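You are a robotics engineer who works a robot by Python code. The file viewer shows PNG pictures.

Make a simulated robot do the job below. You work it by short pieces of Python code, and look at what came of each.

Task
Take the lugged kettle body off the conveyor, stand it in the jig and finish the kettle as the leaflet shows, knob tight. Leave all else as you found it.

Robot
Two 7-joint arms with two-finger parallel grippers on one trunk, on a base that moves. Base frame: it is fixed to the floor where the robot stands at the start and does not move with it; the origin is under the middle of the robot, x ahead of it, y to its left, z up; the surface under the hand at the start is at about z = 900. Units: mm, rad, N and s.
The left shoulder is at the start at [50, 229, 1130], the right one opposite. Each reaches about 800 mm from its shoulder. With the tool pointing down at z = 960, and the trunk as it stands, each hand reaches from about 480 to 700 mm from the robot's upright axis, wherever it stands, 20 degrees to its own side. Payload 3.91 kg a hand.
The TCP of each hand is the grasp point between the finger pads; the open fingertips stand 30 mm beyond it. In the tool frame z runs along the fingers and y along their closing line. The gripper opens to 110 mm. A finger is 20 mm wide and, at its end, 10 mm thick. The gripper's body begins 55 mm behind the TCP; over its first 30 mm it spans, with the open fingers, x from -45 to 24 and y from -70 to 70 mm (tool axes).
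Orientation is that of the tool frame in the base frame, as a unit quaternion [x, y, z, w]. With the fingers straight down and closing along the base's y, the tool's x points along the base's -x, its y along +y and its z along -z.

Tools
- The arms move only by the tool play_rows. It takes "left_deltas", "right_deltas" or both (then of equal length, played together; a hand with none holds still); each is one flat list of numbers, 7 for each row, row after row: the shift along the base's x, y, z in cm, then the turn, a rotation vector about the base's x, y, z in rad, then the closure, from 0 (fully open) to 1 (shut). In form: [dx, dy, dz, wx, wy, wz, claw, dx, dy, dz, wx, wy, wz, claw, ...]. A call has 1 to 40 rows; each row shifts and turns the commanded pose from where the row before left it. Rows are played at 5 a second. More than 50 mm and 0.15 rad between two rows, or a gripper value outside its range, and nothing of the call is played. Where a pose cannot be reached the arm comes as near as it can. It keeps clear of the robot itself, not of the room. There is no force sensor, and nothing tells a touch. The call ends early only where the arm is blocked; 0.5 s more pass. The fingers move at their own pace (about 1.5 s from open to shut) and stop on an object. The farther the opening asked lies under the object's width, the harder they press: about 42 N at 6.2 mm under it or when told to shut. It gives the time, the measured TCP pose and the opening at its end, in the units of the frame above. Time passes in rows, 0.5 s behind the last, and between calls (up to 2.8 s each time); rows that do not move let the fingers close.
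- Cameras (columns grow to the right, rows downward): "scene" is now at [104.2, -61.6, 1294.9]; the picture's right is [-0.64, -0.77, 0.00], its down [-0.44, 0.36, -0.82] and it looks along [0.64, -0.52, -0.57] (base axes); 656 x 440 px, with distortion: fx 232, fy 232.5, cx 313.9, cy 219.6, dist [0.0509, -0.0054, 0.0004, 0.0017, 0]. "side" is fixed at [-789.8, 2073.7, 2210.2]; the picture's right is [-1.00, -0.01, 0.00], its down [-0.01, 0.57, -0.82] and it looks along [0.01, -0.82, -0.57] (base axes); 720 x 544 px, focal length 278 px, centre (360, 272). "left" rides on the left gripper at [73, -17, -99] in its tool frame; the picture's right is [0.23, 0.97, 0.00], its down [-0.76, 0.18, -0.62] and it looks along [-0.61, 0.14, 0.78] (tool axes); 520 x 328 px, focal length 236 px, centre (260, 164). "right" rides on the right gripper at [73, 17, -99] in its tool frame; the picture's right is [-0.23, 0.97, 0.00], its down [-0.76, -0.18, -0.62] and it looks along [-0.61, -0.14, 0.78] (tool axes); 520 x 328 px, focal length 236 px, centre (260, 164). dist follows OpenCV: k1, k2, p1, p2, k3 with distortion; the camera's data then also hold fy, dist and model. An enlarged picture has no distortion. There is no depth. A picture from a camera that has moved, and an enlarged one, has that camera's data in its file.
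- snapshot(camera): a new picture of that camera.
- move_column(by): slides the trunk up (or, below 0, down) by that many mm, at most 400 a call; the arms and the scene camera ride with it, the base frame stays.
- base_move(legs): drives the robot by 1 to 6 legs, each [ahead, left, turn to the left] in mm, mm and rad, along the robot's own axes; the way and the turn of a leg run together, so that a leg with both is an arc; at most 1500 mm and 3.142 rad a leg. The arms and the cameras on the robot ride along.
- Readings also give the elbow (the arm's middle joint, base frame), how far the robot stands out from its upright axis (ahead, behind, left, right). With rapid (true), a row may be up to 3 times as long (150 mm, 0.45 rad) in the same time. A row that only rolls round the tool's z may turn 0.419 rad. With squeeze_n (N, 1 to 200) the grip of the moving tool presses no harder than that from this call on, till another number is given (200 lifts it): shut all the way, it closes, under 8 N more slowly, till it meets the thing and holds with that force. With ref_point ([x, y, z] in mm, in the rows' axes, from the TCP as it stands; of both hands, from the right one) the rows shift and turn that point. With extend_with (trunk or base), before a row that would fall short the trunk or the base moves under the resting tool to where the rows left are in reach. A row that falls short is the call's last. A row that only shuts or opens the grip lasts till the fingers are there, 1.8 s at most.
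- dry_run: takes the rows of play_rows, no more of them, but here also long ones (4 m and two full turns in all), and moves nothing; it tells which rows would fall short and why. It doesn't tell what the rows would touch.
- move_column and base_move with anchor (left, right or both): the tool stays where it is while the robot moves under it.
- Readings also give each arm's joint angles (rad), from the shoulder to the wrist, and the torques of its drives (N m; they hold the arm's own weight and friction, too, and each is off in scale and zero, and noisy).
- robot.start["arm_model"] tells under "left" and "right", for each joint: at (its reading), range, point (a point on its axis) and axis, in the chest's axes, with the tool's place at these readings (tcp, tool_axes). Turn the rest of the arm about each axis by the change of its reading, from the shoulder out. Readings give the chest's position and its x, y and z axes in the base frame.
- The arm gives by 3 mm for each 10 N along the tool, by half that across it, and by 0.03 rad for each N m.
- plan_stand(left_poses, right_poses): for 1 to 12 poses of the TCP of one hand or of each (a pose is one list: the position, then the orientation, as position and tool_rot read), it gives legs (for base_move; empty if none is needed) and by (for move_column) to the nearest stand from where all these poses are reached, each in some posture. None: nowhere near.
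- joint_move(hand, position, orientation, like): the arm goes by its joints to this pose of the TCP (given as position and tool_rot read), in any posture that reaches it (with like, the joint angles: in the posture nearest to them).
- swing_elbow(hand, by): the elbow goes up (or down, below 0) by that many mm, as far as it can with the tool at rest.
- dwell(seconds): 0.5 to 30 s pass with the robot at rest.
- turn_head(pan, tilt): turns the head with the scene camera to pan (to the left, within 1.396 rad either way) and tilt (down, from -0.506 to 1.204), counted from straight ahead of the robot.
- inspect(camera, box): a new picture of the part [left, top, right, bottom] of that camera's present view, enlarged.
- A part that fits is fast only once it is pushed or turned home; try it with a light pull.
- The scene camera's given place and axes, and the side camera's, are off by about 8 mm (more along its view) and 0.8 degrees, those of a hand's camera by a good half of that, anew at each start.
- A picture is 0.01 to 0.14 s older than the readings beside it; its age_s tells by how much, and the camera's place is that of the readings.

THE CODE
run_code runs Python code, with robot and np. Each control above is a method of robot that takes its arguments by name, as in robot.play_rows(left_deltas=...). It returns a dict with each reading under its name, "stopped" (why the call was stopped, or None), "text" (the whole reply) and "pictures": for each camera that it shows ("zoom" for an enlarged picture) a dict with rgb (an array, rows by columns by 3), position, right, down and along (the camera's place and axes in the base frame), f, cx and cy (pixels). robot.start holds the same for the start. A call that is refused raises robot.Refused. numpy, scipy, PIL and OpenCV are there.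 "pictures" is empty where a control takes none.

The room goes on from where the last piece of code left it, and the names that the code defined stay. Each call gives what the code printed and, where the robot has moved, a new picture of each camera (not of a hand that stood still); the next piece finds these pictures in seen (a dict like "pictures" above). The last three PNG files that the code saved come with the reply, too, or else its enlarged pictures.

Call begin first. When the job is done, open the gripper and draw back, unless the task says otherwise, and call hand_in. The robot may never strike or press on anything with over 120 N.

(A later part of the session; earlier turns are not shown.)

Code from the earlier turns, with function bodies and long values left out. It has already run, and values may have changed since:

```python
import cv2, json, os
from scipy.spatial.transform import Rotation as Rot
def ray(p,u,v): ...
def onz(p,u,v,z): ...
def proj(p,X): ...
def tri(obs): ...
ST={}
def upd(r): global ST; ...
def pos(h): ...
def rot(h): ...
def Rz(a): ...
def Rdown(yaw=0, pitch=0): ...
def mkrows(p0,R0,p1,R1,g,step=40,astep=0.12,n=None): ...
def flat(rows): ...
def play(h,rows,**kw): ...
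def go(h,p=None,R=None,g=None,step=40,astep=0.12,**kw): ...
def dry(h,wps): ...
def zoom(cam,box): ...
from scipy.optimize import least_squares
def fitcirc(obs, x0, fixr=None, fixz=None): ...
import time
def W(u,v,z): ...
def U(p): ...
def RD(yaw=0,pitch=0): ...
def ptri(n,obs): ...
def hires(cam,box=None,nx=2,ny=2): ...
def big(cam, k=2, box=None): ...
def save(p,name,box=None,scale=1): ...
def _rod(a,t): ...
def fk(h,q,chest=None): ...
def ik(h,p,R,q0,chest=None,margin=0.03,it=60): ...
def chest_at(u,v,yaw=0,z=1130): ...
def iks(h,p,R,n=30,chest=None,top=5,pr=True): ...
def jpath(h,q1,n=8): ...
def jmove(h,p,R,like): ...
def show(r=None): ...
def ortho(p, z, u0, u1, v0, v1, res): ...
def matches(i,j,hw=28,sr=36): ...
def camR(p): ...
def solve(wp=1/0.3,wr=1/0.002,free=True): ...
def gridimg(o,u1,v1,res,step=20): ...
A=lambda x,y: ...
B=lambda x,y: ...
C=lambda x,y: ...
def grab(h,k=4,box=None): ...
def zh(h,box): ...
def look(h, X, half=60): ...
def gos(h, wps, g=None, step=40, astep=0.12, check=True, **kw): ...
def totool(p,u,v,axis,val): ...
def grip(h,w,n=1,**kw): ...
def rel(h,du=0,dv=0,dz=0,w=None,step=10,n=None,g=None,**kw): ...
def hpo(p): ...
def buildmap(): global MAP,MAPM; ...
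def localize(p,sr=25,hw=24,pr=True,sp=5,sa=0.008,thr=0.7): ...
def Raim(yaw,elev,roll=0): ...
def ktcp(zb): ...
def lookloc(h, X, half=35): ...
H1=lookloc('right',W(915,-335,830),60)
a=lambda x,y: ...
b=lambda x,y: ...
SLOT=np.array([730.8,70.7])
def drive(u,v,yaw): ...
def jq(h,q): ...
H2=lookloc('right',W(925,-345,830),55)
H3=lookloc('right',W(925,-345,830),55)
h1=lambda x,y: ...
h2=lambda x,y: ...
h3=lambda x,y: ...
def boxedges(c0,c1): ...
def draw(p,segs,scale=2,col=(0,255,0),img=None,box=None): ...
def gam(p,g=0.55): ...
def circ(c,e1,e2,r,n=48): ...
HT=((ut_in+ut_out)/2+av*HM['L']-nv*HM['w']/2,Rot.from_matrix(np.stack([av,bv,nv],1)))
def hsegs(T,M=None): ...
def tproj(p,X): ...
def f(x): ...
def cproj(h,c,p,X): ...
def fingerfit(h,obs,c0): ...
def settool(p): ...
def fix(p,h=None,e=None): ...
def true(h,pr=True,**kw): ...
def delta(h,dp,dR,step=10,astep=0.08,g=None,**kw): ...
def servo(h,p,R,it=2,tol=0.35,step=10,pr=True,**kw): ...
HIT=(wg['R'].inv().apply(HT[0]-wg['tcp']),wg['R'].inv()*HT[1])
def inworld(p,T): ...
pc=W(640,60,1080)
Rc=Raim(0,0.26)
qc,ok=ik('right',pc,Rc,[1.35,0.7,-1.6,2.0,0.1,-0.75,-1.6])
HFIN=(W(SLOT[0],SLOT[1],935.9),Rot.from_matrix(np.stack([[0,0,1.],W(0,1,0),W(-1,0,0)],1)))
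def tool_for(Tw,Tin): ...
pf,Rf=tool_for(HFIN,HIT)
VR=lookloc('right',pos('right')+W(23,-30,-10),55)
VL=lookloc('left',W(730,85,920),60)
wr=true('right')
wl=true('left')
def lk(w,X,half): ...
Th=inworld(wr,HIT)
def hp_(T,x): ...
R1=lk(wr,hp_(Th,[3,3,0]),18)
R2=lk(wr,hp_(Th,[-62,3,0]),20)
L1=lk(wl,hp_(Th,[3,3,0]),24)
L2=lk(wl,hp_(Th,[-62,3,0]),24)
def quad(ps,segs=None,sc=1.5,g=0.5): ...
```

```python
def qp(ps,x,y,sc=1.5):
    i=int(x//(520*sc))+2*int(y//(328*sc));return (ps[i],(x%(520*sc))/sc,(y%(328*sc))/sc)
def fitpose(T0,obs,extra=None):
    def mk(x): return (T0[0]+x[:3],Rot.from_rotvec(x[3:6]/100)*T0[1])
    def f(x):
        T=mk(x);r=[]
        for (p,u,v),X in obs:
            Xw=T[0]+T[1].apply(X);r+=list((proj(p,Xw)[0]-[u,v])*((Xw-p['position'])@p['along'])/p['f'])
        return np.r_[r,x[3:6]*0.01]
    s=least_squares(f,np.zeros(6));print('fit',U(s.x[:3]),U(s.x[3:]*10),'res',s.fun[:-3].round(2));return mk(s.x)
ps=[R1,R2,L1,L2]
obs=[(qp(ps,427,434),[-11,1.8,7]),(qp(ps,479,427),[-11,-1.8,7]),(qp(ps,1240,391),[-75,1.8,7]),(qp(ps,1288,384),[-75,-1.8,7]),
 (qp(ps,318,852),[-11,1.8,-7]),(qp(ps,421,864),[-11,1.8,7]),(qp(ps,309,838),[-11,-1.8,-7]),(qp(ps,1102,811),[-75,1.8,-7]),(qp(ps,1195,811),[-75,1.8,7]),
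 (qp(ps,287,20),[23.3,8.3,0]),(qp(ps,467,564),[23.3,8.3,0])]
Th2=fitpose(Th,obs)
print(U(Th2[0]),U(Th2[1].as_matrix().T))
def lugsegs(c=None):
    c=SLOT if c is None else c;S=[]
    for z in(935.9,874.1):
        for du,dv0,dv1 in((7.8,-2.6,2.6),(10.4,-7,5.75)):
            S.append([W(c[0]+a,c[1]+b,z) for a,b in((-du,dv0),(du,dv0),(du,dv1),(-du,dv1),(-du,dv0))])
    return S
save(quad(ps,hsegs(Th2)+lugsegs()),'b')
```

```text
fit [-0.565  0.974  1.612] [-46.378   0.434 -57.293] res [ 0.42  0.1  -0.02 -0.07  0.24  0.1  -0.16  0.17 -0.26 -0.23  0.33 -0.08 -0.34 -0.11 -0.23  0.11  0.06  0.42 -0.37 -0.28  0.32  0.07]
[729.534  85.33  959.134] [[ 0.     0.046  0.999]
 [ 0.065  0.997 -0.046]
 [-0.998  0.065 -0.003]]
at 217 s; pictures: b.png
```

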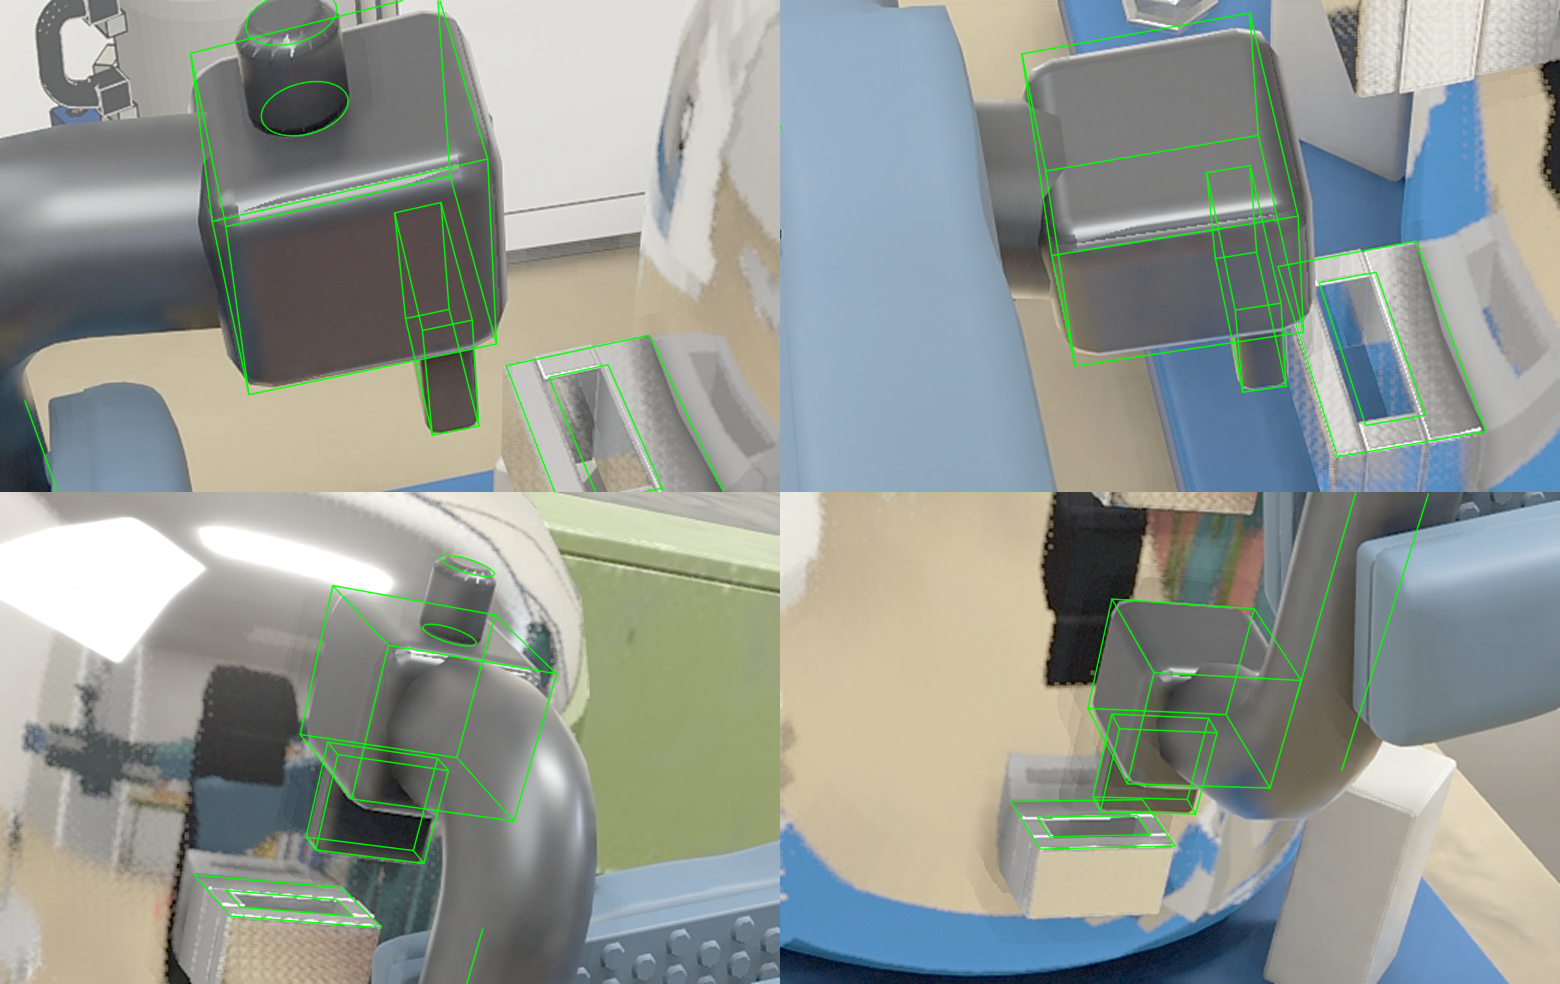

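```python
from scipy.spatial import ConvexHull
from scipy.ndimage import map_coordinates
_g=np.array([[x,y,z] for x in np.linspace(0,1,4) for y in np.linspace(0,1,4) for z in np.linspace(0,1,4) if max(x,y,z)==1]);_g/=np.linalg.norm(_g,axis=1)[:,None]
def rbox(c0,c1,r):
    c0=np.array(c0,float)+r;c1=np.array(c1,float)-r;P=[]
    for s in [(i,j,k) for i in(-1,1) for j in(-1,1) for k in(-1,1)]:
        s=np.array(s);P.append(np.where(s>0,c1,c0)+_g*s*r)
    return np.vstack(P)
def cyl(p0,p1,r0,r1=None,n=40):
    p0=np.array(p0,float);p1=np.array(p1,float);d=p1-p0;d/=np.linalg.norm(d);e1=np.cross(d,[0.3,0.5,0.81]);e1/=np.linalg.norm(e1);e2=np.cross(d,e1)
    return np.vstack([circ(p0,e1,e2,r0,n)[:-1],circ(p1,e1,e2,r0 if r1 is None else r1,n)[:-1]])
def hull(p,X):
    q=proj(p,X);H=ConvexHull(q);return q[H.vertices],H.equations
def sdist(eq,pts): return (pts@eq[:,:2].T+eq[:,2]).max(1)
def edgepts(p,prims,use,masks=(),sr=6,sp=5,thr=5,feat=None,ok=None):
    g=cv2.GaussianBlur((feat or (lambda im:255*(cv2.cvtColor(im,cv2.COLOR_RGB2GRAY)/255.)**0.6))(p['rgb']).astype(np.float32),(0,0),0.8)
    hs=[hull(p,X) for X in prims];ms=[hull(p,X) for X in masks];out=[]
    for i in use:
        V,eq=hs[i];V2=np.vstack([V,V[:1]]);L=np.r_[0,np.cumsum(np.linalg.norm(np.diff(V2,axis=0),axis=1))]
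        s=np.arange(0,L[-1],sp);P=np.stack([np.interp(s,L,V2[:,0]),np.interp(s,L,V2[:,1])],1)
        N=eq[(P@eq[:,:2].T+eq[:,2]).argmax(1),:2]
        keep=(P[:,0]>sr+2)&(P[:,1]>sr+2)&(P[:,0]<g.shape[1]-sr-2)&(P[:,1]<g.shape[0]-sr-2)
        for j,(_,e2) in enumerate(hs+ms):
            if j!=i: keep&=sdist(e2,P)>3
        pts=[]
        for a,n in zip(P[keep],N[keep]):
            t=np.arange(-sr,sr+.01,.25);S=a+t[:,None]*n;v=map_coordinates(g,[S[:,1]-.5,S[:,0]-.5],order=1);d=(v[4:]-v[:-4]);k=d.argmax()
            if d[k]<thr or k==0 or k==len(d)-1: continue
            e=S[k+2]
            if ok is not None:
                ins=(e-3*n).astype(int)
                if not ok(p['rgb'][np.clip(ins[1],0,g.shape[0]-1),np.clip(ins[0],0,g.shape[1]-1)].astype(int)): continue
            pts.append(e)
        if pts: out.append((i,np.array(pts)))
    return out
def drawh(p,prims,E=None,sc=1.5,g=0.5):
    im=draw(gam(p,g),[],sc)
    for X in prims:
        V,_=hull(p,X);cv2.polylines(im,[((V*sc-.5)*16).round().astype(np.int32)],True,(0,255,0),1,cv2.LINE_AA,4)
    for i,P in (E or []):
        for u,v in P: cv2.circle(im,(int(u*sc),int(v*sc)),1,(255,0,0),-1)
    return im
def tile(ims,n=2):
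    ims=list(ims)+[np.zeros_like(ims[0])]*((-len(ims))%n);return np.vstack([np.hstack(ims[i:i+n]) for i in range(0,len(ims),n)])
HS=dict(t=3.9,w=14.,L=11.,L2=13.,b0=-3.8,b1=15.7,h=16.,wn=10.,r=2.,bp=8.3,hp=7.,rp=3.4,bb=41.,sl=-0.04,rb=7.5)
def hprims(M,T):
    P=[rbox([0,M['b0'],-M['wn']],[M['h'],M['b1'],M['wn']],M['r']),rbox([-62,M['b0'],-M['wn']],[M['h']-62,M['b1'],M['wn']],M['r']),
       rbox([-M['L'],-M['t']/2,-M['w']/2],[2,M['t']/2,M['w']/2],.5),rbox([-62-M['L2'],-M['t']/2,-M['w']/2],[-60,M['t']/2,M['w']/2],.5),
       np.vstack([cyl([14,M['bp'],0],[15+M['hp'],M['bp'],0],M['rp']),cyl([15,M['bp'],0],[16+M['hp'],M['bp'],0],M['rp']-1)]),
       cyl([-8,M['bb']-12*M['sl'],0],[-32,M['bb']+12*M['sl'],0],M['rb'])]
    K=[cyl([8,14,0],[6,34,0],8.5),cyl([-54,14,0],[-48,34,0],8.5),cyl([8,36,0],[-9,41,0],9.5),cyl([-31,40,0],[-50,34,0],9.5)]
    return [T[1].apply(X)+T[0] for X in P],[T[1].apply(X)+T[0] for X in K]
def fingers(p,w):
    return [p['R'].apply(rbox([-10.5,min(s*w/2,s*(w/2+t)),z0],[10.5,max(s*w/2,s*(w/2+t)),z1],.3))+p['tcp'] for s in(-1,1) for t,z0,z1 in((10.5,0,30.5),(15,-55,5))]
dark=lambda c:c.max()<110 and c[2]-c[0]<14
def silfit(groups,M,free,primf,srs=(10,6,4),ok=dark,feat=None,use=None,thr=5,prior=None):
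    # groups: list of [T,views,extra masks]
    M=dict(M);Ts=[g[0] for g in groups]
    for sr in srs:
        EE=[]
        for T,(_,vs,mk) in zip(Ts,groups):
            P,K=primf(M,T);EE.append([edgepts(p,P,use or range(len(P)),K+mk,sr=sr,ok=ok,feat=feat,thr=thr) for p in vs])
        def un(x):
            M2=dict(M);M2.update({k:M[k]+x[i] for i,k in enumerate(free)});o=len(free)
            return M2,[(T[0]+x[o+6*i:o+6*i+3],Rot.from_rotvec(x[o+6*i+3:o+6*i+6]/50)*T[1]) for i,T in enumerate(Ts)]
        def f(x):
            M2,T2=un(x);r=[]
            for T,(_,vs,_m),Es in zip(T2,groups,EE):
                P,_k=primf(M2,T)
                for p,E in zip(vs,Es):
                    sc=((T[0]-p['position'])@p['along'])/p['f']
                    for i,pts in E: r.append(sdist(hull(p,P[i])[1],pts)*sc/0.1)
            return np.r_[np.concatenate(r),x*(0.3 if prior is None else prior)]
        s=least_squares(f,np.zeros(len(free)+6*len(Ts)),loss='cauchy',max_nfev=25,jac=lambda x:np.stack([(f(x+e*.01)-f0)/.01 for f0 in [f(x)] for e in np.eye(len(x))],1))
        M,Ts=un(s.x)
    print('n',len(s.fun),'median',round(float(np.median(np.abs(s.fun))*.1),3),{k:round(float(M[k]),2) for k in free})
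    return M,Ts,EE
t0=time.time()
HS2,Ts,EE=silfit([[HT,[H1,H2,H3],fingers(H1,110)],[Th2,ps,fingers(wr,14.6)]],HS,list(HS),hprims)
print(time.time()-t0);print(U(Ts[1][0]),U(Ts[1][1].as_matrix().T));print(U(Ts[0][0]),U(Ts[0][1].as_matrix().T))
save(tile([drawh(p,hprims(HS2,Ts[1])[0],E) for p,E in zip(ps,EE[1])]),'a');save(tile([drawh(p,hprims(HS2,Ts[0])[0],E) for p,E in zip([H1,H2,H3],EE[0])]),'b')
```

```text
n 547 median 0.051 {'t': 3.73, 'w': 13.74, 'L': 10.12, 'L2': 12.02, 'b0': -4.13, 'b1': 15.73, 'h': 17.15, 'wn': 9.77, 'r': 2.67, 'bp': 8.04, 'hp': 8.25, 'rp': 3.35, 'bb': 41.6, 'sl': 0.05, 'rb': 7.48}
16.496387720108032
[729.447  85.199 958.031] [[-0.001  0.048  0.999]
 [ 0.081  0.996 -0.048]
 [-0.997  0.081 -0.005]]
[ 894.945 -345.299  831.187] [[-0.858 -0.513  0.003]
 [ 0.512 -0.857 -0.065]
 [ 0.036 -0.054  0.998]]
at 217 s; pictures: a.png, b.png
```

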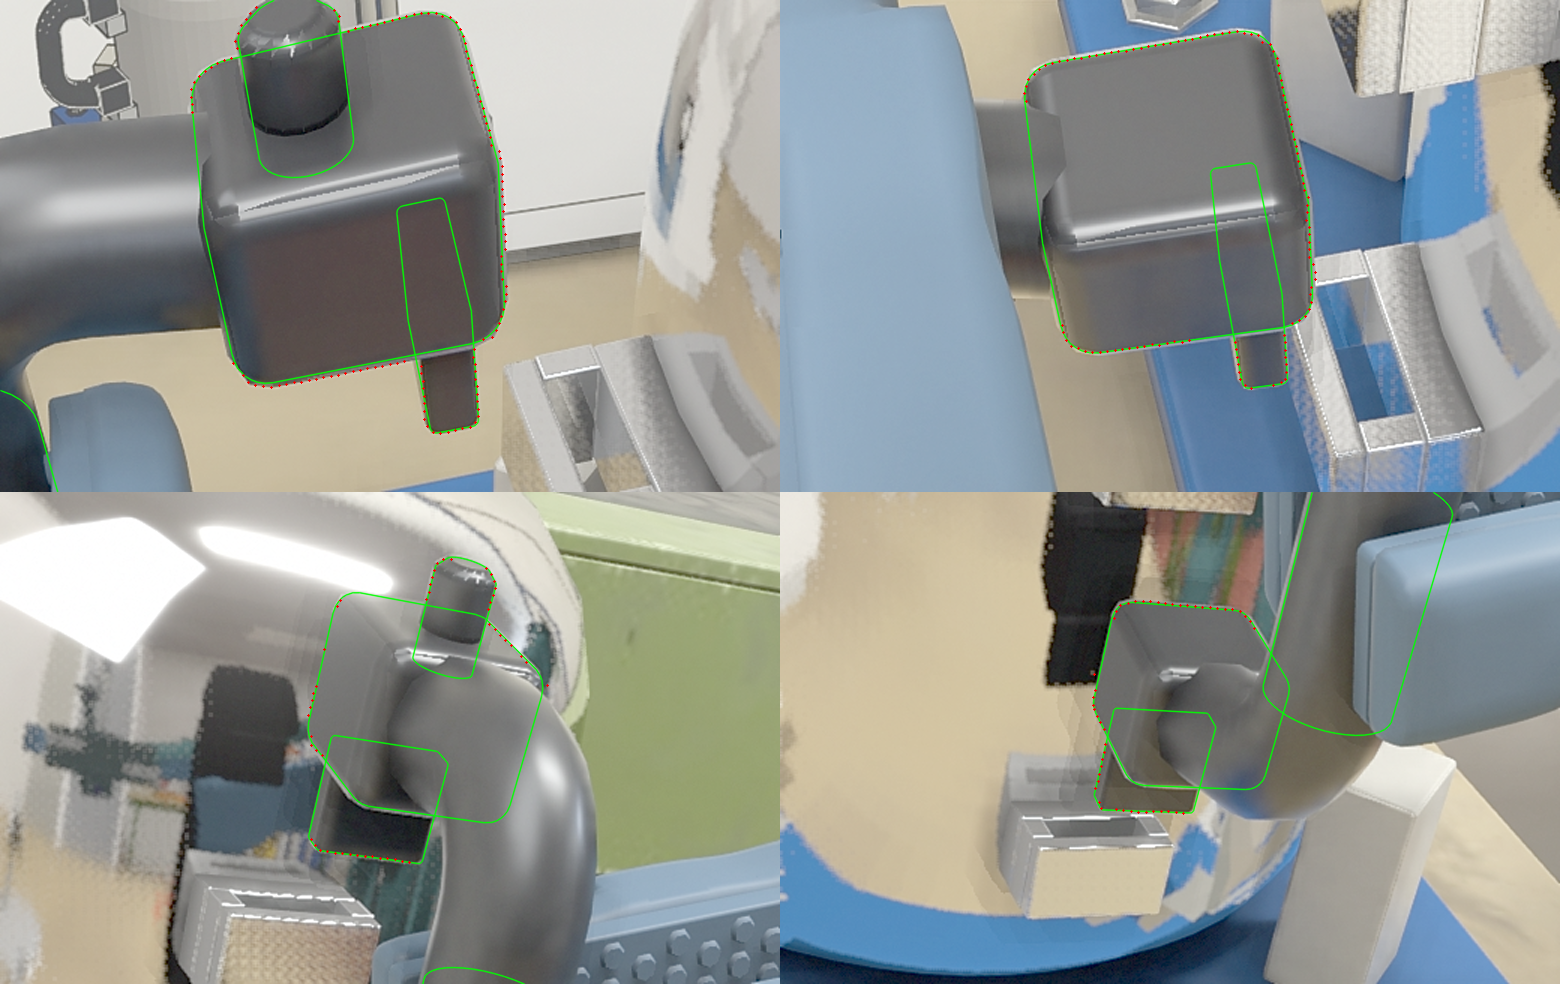

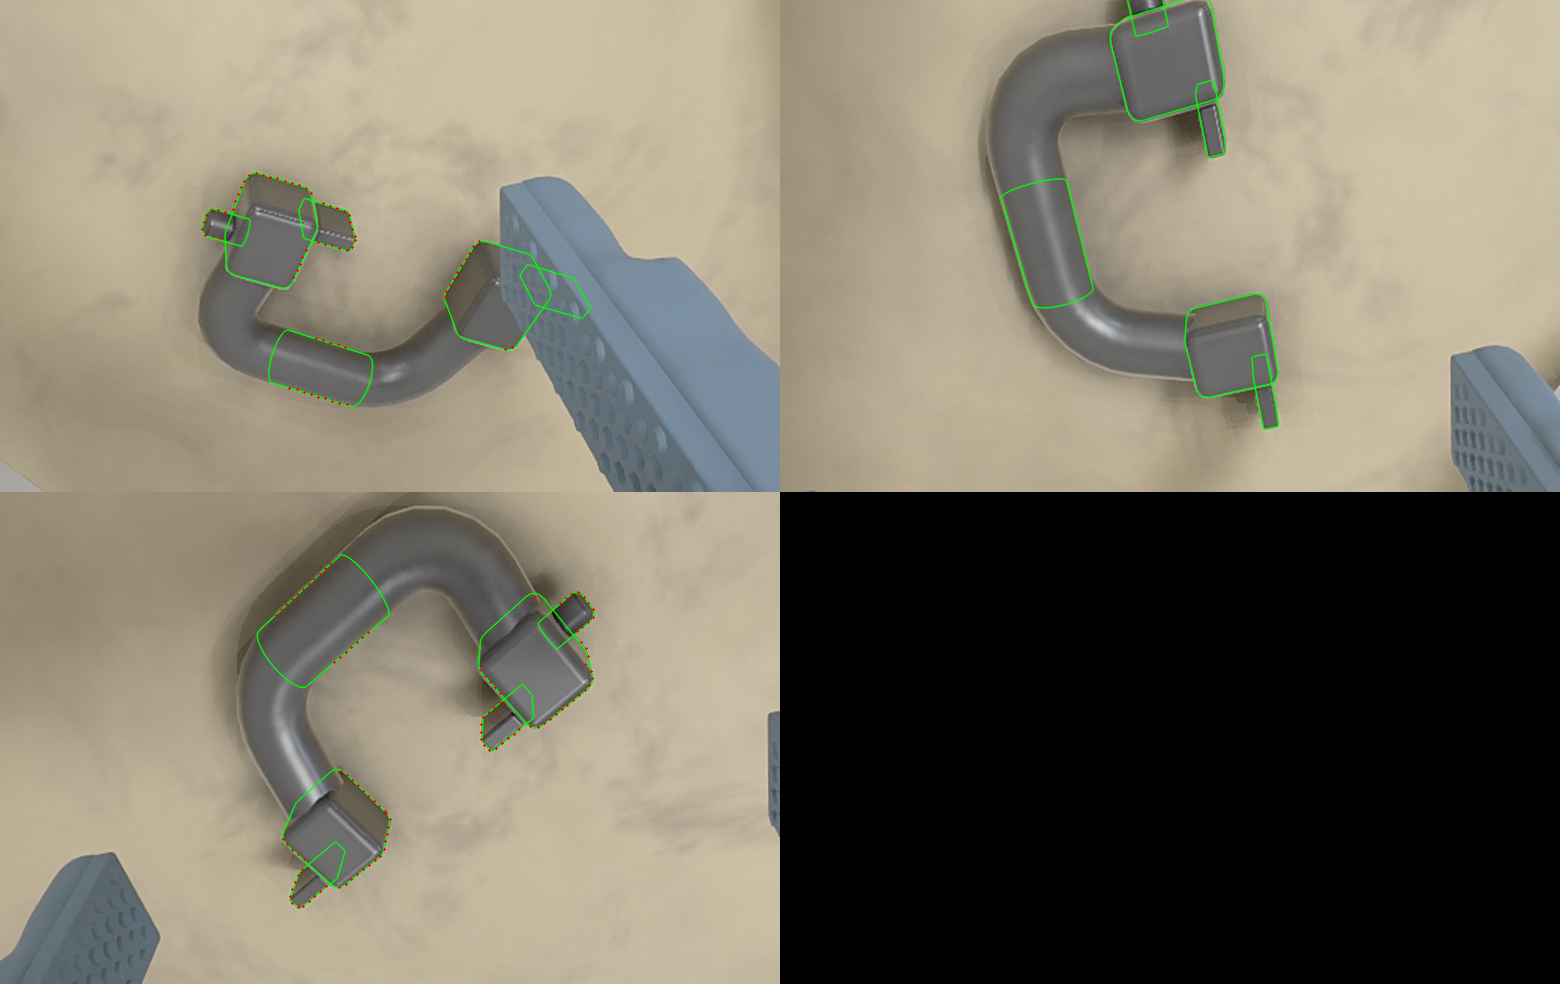

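```python
HS=HS2;SLOT=np.array([730.8,70.95])
def intool(p,T): return (p['R'].inv().apply(T[0]-p['tcp']),p['R'].inv()*T[1])
HIT=intool(wr,Ts[1]);print('bar in tool',HIT[0]+HIT[1].apply([-20,41.6,0]))
def Hgoal(dz,du=0,dv=0): return (W(SLOT[0]+du,SLOT[1]+dv,935.9+dz),HFIN[1])
pg,Rg=tool_for(Hgoal(18,0,6),HIT)
delta('right',pg-wr['tcp'],Rg*wr['R'].inv(),astep=0.03);upd(robot.dwell(seconds=0.5))
servo('right',pg,Rg,it=1)
pg,Rg=tool_for(Hgoal(16),HIT)
servo('right',pg,Rg,it=2,step=2)
def hcheck(name='a',T0=None):
    global wr,wl,ps,Th
    wr=true('right',pr=False);wl=true('left',pr=False);Th=T0 or inworld(wr,HIT)
    ps=[lk(wr,hp_(Th,[-2,3,0]),20),lk(wr,hp_(Th,[-66,3,0]),20),lk(wl,hp_(Th,[-2,3,0]),24),lk(wl,hp_(Th,[-66,3,0]),24)]
    _,T2,E=silfit([[Th,ps,fingers(wr,ST['right_width'])]],HS,[],hprims,srs=(7,4))
    T=T2[0]
    print('upper tip',(U(hp_(T,[-10,0,0]))-[*SLOT,935.9]).round(2),'lower tip',(U(hp_(T,[-74,0,0]))-[*SLOT,874.1]).round(2),'rot mrad',(U((T[1]*HFIN[1].inv()).as_rotvec())*1000).round(1),'vs grip model',U(T[0]-Th[0]).round(2))
    save(tile([draw(p,lugsegs(),1.5,img=drawh(p,hprims(HS,T)[0][2:4])) for p in ps]),name);return T
T=hcheck();show()
```

```text
bar in tool [-1.116 -0.087 26.594]
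 err [-0.22  1.11 -0.3 ] mrad [ 4.1  0.4 -1.4] loc
 err [0.14 0.4  0.41] mrad [-3.8  4.6 -0.7] loc
 err [ 0.15 -5.62 -1.63] mrad [-3.7  4.6 -0.6] loc
 err [ 0.36 -1.22 -0.44] mrad [ 3.7 -0.4 -1.1] loc
 err [ 0.39  0.48 -0.13] mrad [-4.1 -3.3 -0.2] loc
n 258 median 0.059 {}
upper tip [-0.45 -0.5   5.8 ] lower tip [-0.48 -0.23  3.6 ] rot mrad [4.3 0.5 5.1] vs grip model [-0.14  0.03  0.01]
t 221.9 stopped None base room [189.351 394.654] -0.511 chest z 1129.5
left [793.9 235.9 952.8] w 109.9 x [0.004 0.    1.   ] z [-0.418 -0.909  0.002] 
    q [1.143, 0.562, -1.271, 0.763, -0.237, 1.318, -1.791] tq [16.15, 2.37, 5.21, 3.45, 1.04, 0.21, 0.06] elb [ 636.  579. 1021.]
right [705.5 109.1 940.4] w 14.6 x [ 0.261 -0.035  0.965] z [ 0.963  0.084 -0.258] 
    q [1.278, 0.531, -1.644, 1.698, -0.091, -0.595, -1.567] tq [13.05, -0.06, 7.83, 1.27, -0.58, 0.03, 0.0] elb [ 284.  -80. 1048.]
at 222 s; pictures: scene, right, side, a.png
```

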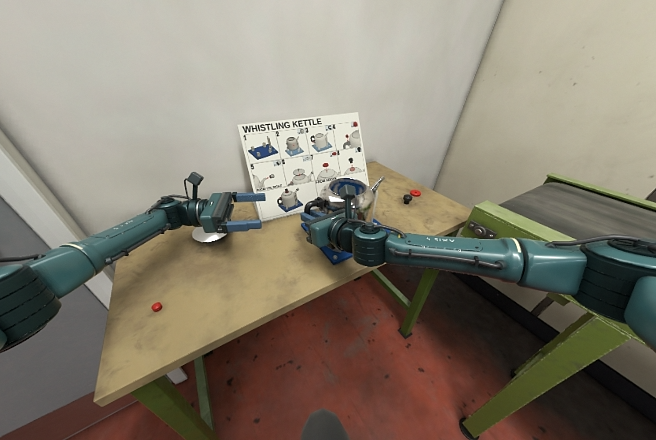

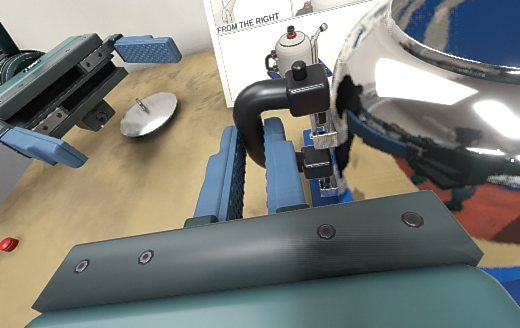

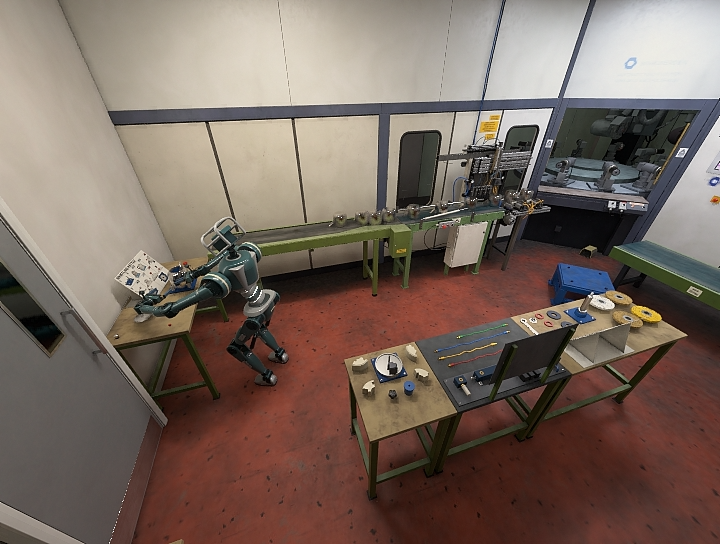

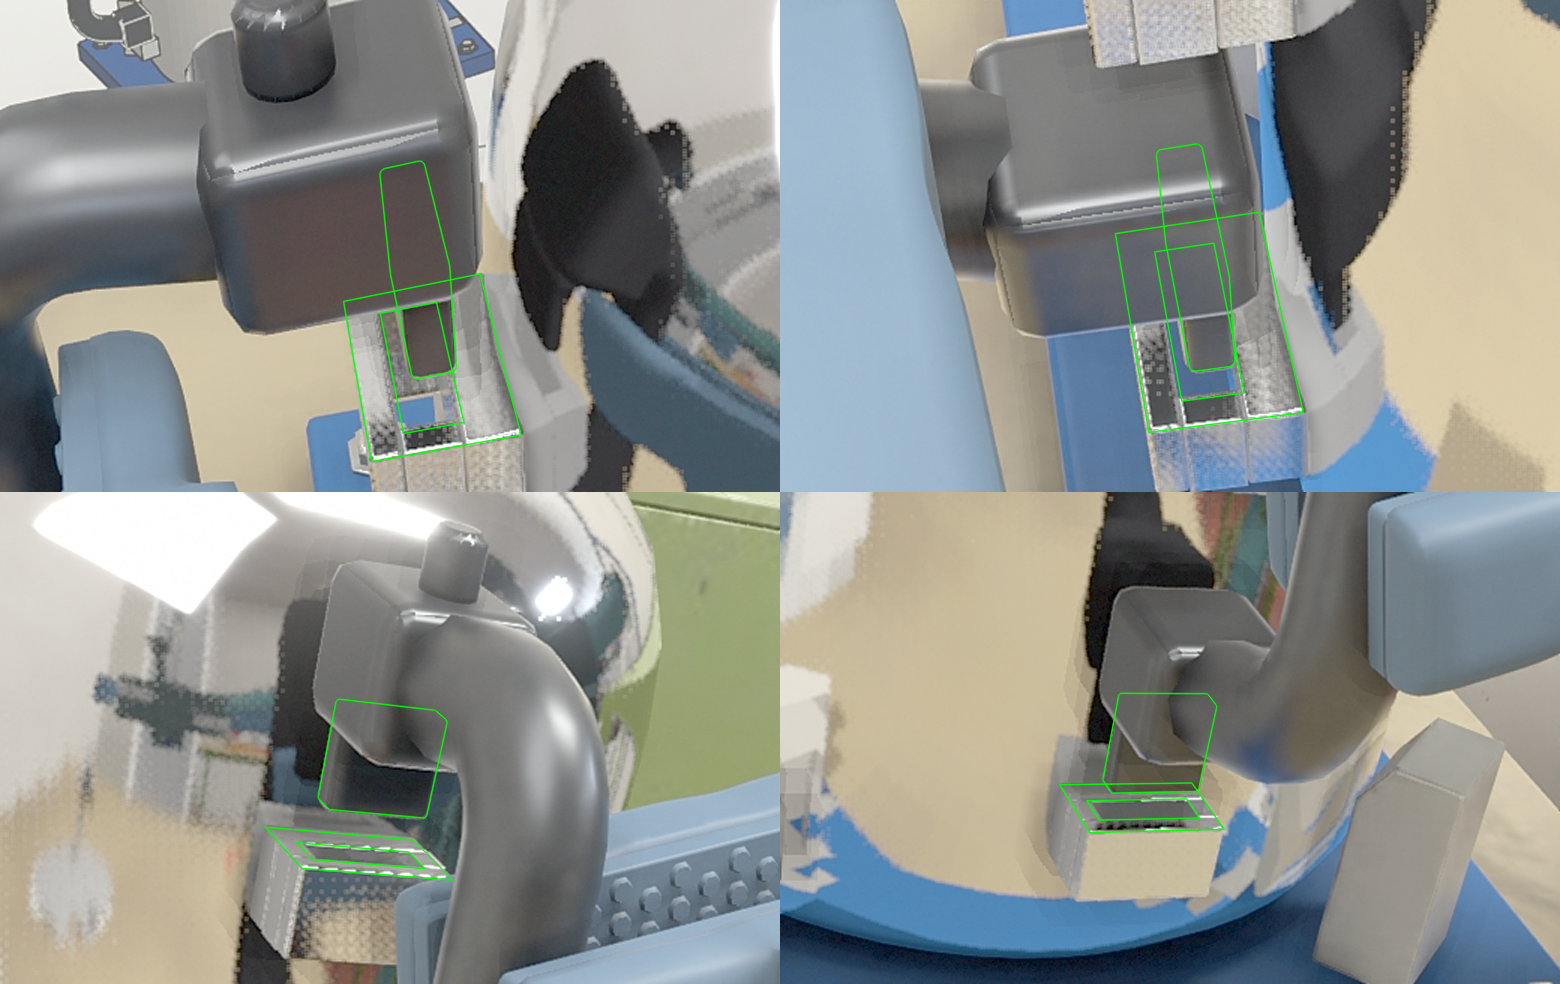

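```python
SIG=np.array([.3,.4,.15,.12,.04,.04,.03])
def tq(h): return np.array(ST[h+'_joint torques'])
def force(h,t0,at=None):
    p,R,pts,axs=fk(h,ST[h+'_joint angles']);at=p if at is None else at
    Jt=np.cross(axs,at-pts)/1000
    return U(-np.linalg.lstsq(Jt/SIG[:,None],(tq(h)-t0)/SIG,rcond=None)[0])
def htip():
    w=true('right',pr=False);T=inworld(w,HIT)
    return (U(hp_(T,[-10,0,0]))-[*SLOT,935.9]),(U(hp_(T,[-74,0,0]))-[*SLOT,874.1])
rel('right',0.4,0.35,-2,step=1);upd(robot.dwell(seconds=0.5));t0_=tq('right')
a1,a2=htip();print(a1.round(2),a2.round(2))
e=(a1+a2)/2
if max(abs(e[0]),abs(e[1]))<0.5:
    for i in range(3):
        rel('right',0,0,-2,step=1);a1,a2=htip();F=force('right',t0_);print(a1.round(2),a2.round(2),'F',F.round(1))
        if F[2]>4: break
T=hcheck()
```

```text
[0.22 0.53 4.43] [0.01 0.82 2.23]
n 271 median 0.048 {}
upper tip [0.08 0.61 4.43] lower tip [-0.02  0.88  2.23] rot mrad [ 4.2  1.5 -1.3] vs grip model [-0.11  0.03 -0.03]
at 223 s; pictures: scene, side, a.png
```

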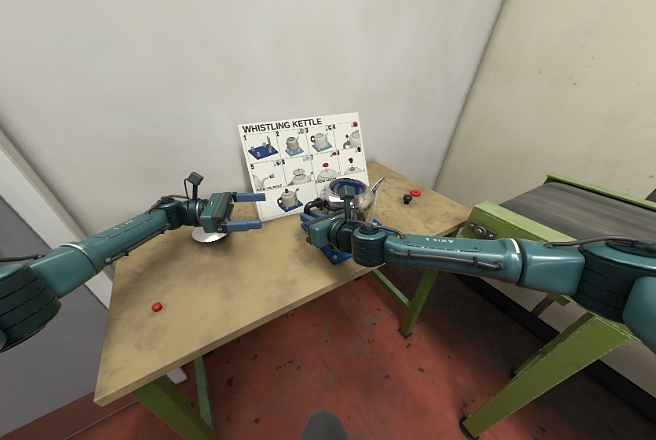

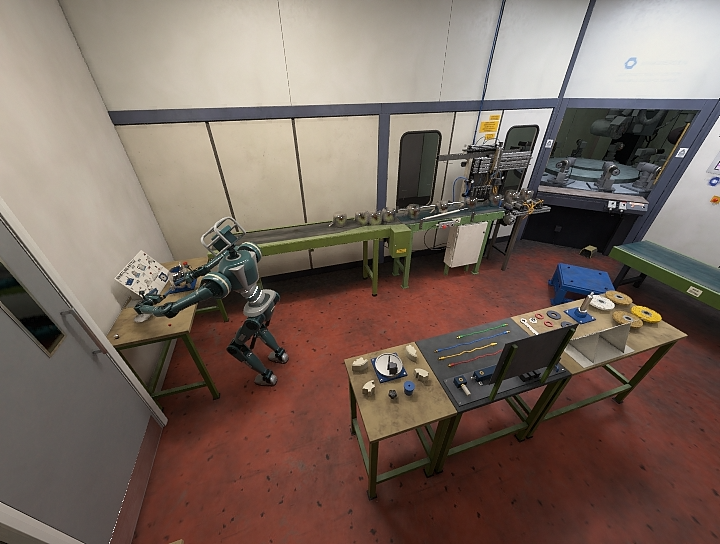

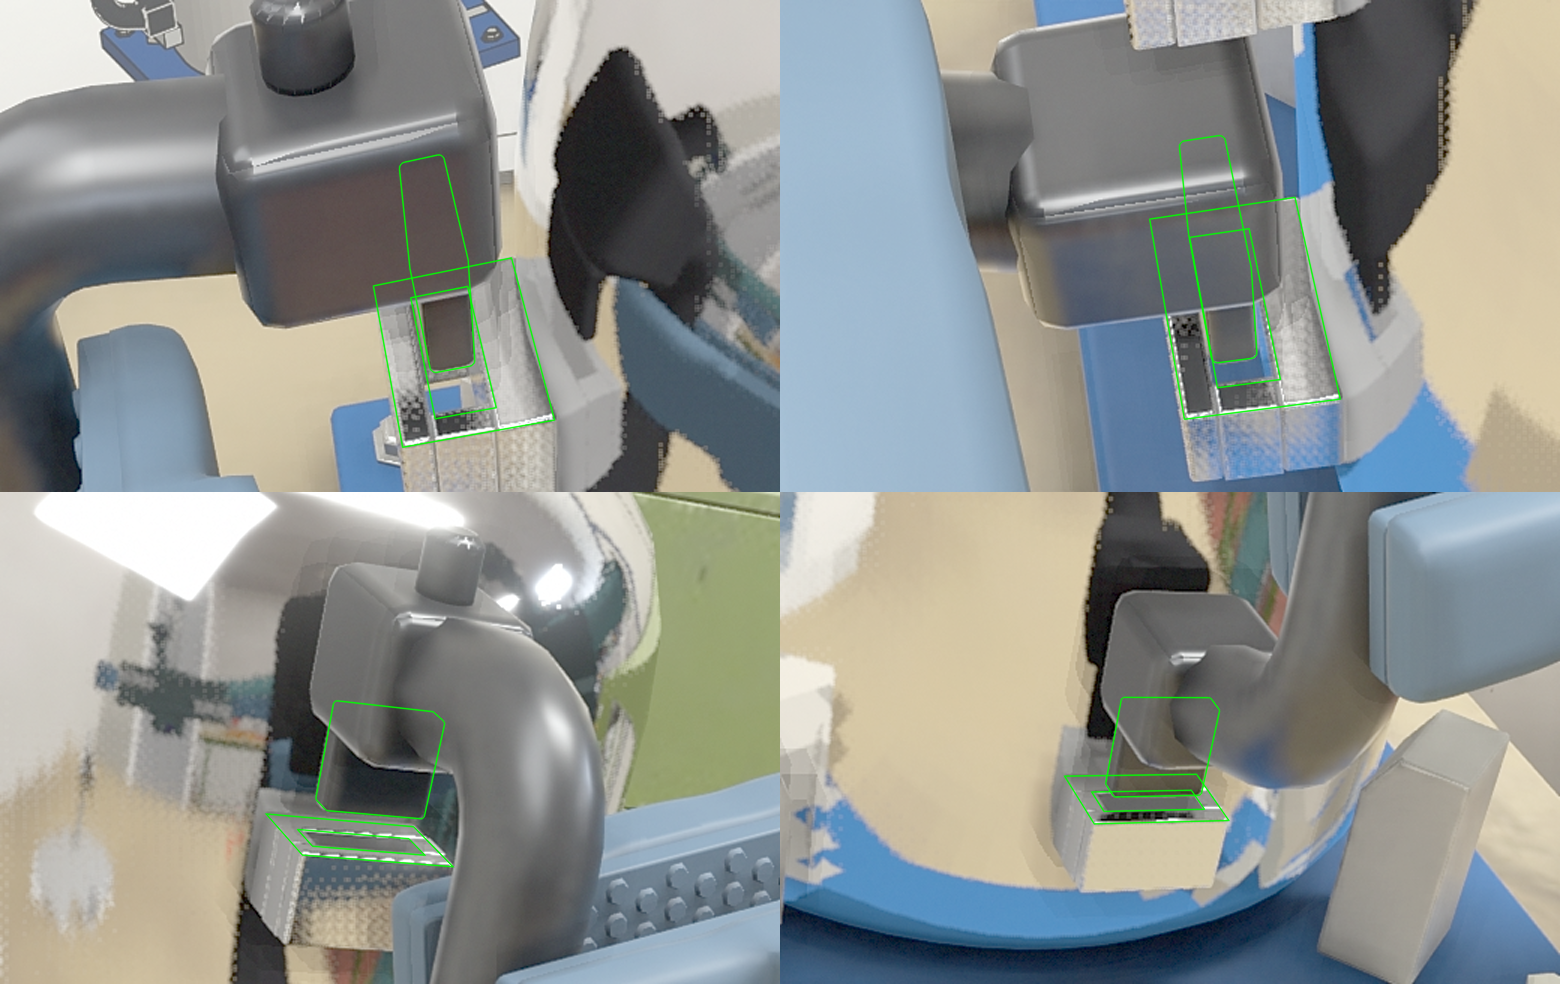

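```python
for k in range(4):
    a1,a2=htip();e=(a1+a2)/2;print('now',a1.round(2),a2.round(2))
    if max(abs(e[0]),abs(e[1]))<0.35: break
    rel('right',-0.4*e[0],-0.4*e[1],-0.2);upd(robot.dwell(seconds=0.5))
t0_=tq('right')
if max(abs(e[0]),abs(e[1]))<0.45:
    for i in range(4):
        rel('right',0,0,-2,step=1);a1,a2=htip();F=force('right',t0_);print(a1.round(2),a2.round(2),'F',F.round(1))
        if F[2]>3.5: break
T=hcheck()
```

```text
now [0.27 0.53 4.37] [0.06 0.82 2.18]
now [0.27 0.55 3.65] [0.07 0.84 1.45]
now [0.27 0.35 3.62] [0.07 0.64 1.42]
now [ 0.1  -0.2   3.29] [-0.09  0.09  1.09]
[ 0.22 -0.11  1.18] [ 0.01  0.18 -1.01] F [-2.  -0.3  0.1]
[ 0.17 -0.08 -0.61] [-0.02  0.2  -2.81] F [-1.3 -0.2  0.2]
[ 0.23 -0.02 -2.51] [ 0.05  0.25 -4.71] F [-1.1 -0.2  0. ]
[ 0.22 -0.09 -4.99] [ 0.02  0.17 -7.19] F [-0.8 -0.1  0.1]
n 250 median 0.06 {}
upper tip [ 0.14  0.04 -5.12] lower tip [-0.06  0.32 -7.32] rot mrad [ 4.3  3.1 -6.7] vs grip model [-0.04  0.05 -0.02]
at 229 s; pictures: scene, right, side, a.png
```

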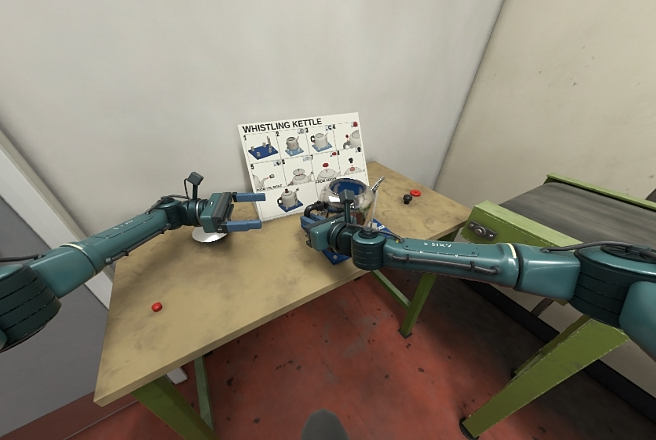

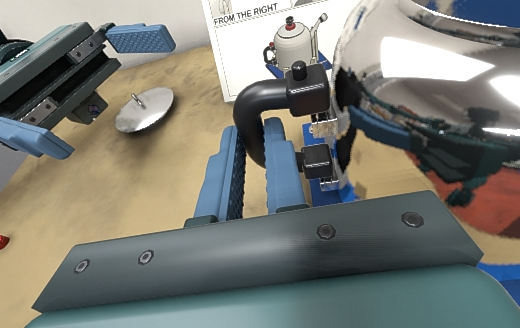

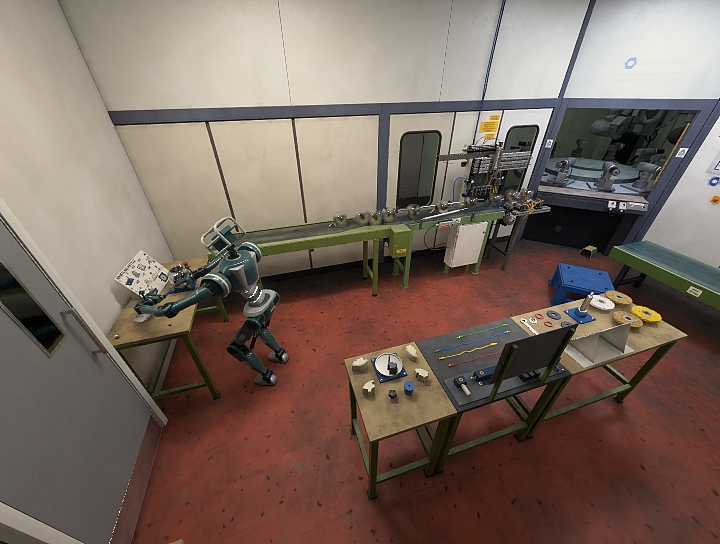

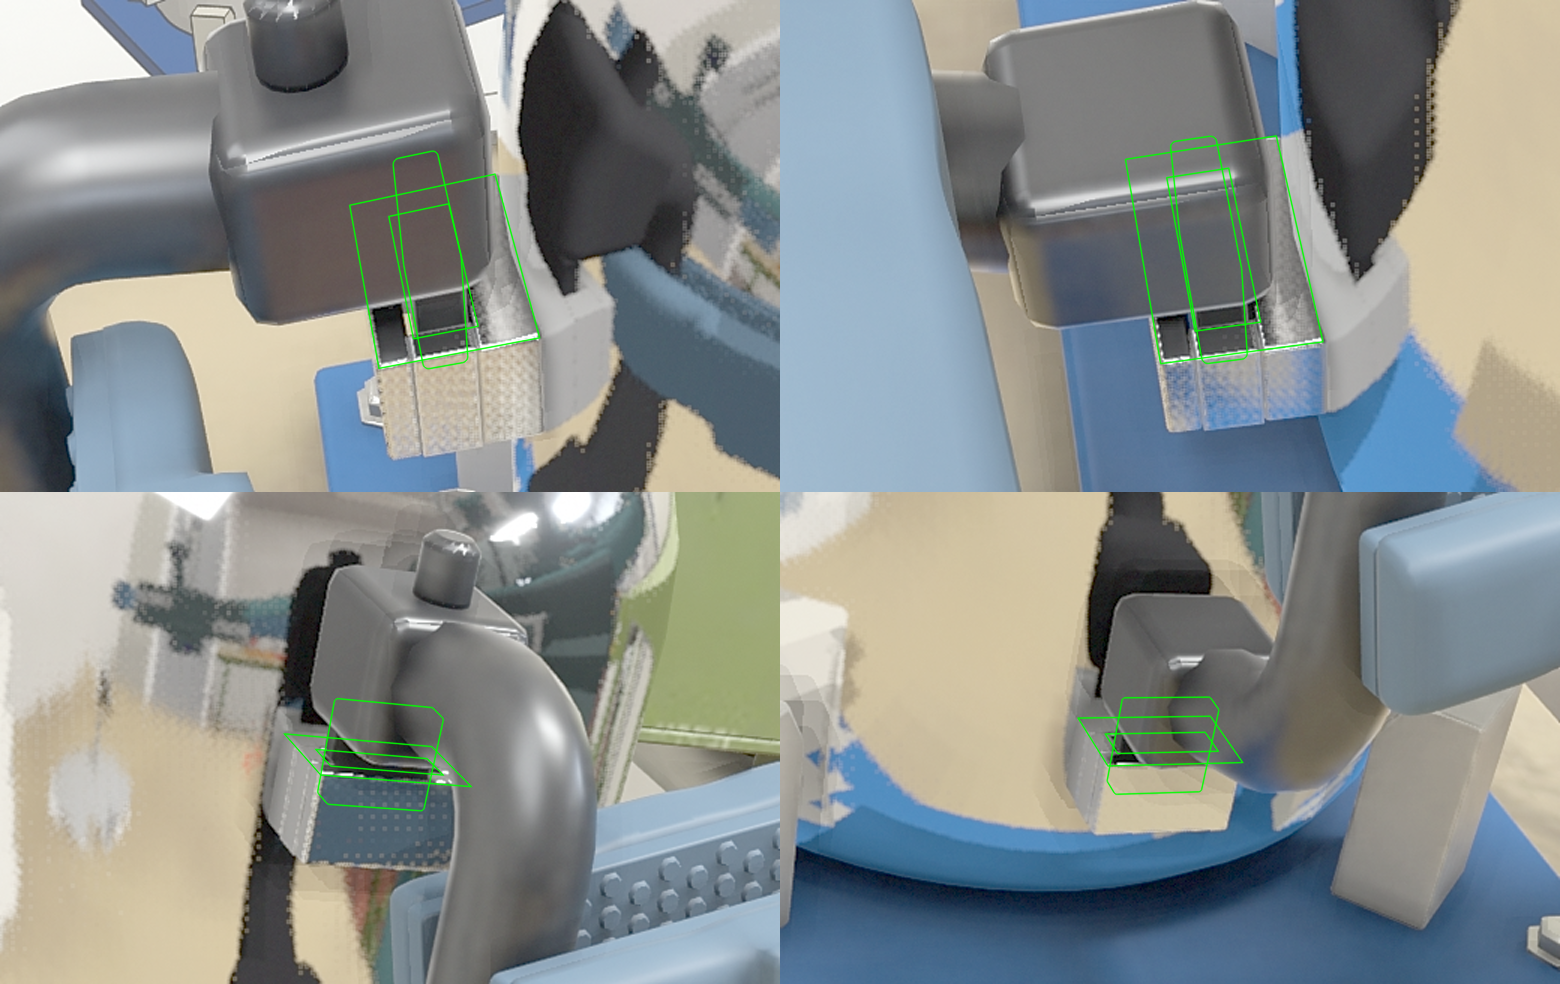

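```python
for i in range(9):
    rel('right',0,0,-1,step=1);a1,a2=htip();F=force('right',t0_,hp_(Hgoal(-30),[0,0,0]));print(a1.round(2),a2.round(2),'F',F.round(1),ST['right_width'])
    if F[2]>8: break
T=hcheck()
```

```text
[ 0.28 -0.01 -6.35] [ 0.08  0.26 -8.55] F [-0.6 -0.  -0.1] 14.6
[ 0.61  0.65 -6.14] [ 0.43  0.89 -8.34] F [ 0.8 -0.1 -0.3] 14.6
[ 0.81  0.54 -7.39] [ 0.6   0.77 -9.59] F [ 1.4  0.1 -0.6] 14.6
[ 0.7   0.58 -7.4 ] [ 0.5   0.82 -9.59] F [ 0.1 -0.3 -0.1] 14.6
[ 0.38  0.03 -8.66] [  0.19   0.31 -10.86] F [ 1.5  0.7 -0.4] 14.6
[ 0.26  0.29 -9.05] [  0.24   0.31 -11.25] F [-0.9  0.5  2.3] 14.6
[ 0.32  0.21 -8.98] [  0.32   0.22 -11.18] F [0.1 0.5 3.7] 14.6
[ 0.34  0.37 -9.15] [  0.38   0.36 -11.35] F [1.4 0.8 4.5] 14.6
[ 0.22  0.48 -9.18] [  0.29   0.42 -11.38] F [-0.   0.8  6. ] 14.6
n 234 median 0.059 {}
upper tip [ 0.14  0.57 -9.18] lower tip [  0.36   0.43 -11.38] rot mrad [-2.3 -3.5 -5.1] vs grip model [-0.18  0.09 -0.03]
at 233 s; pictures: scene, right, left, side, a.png
```

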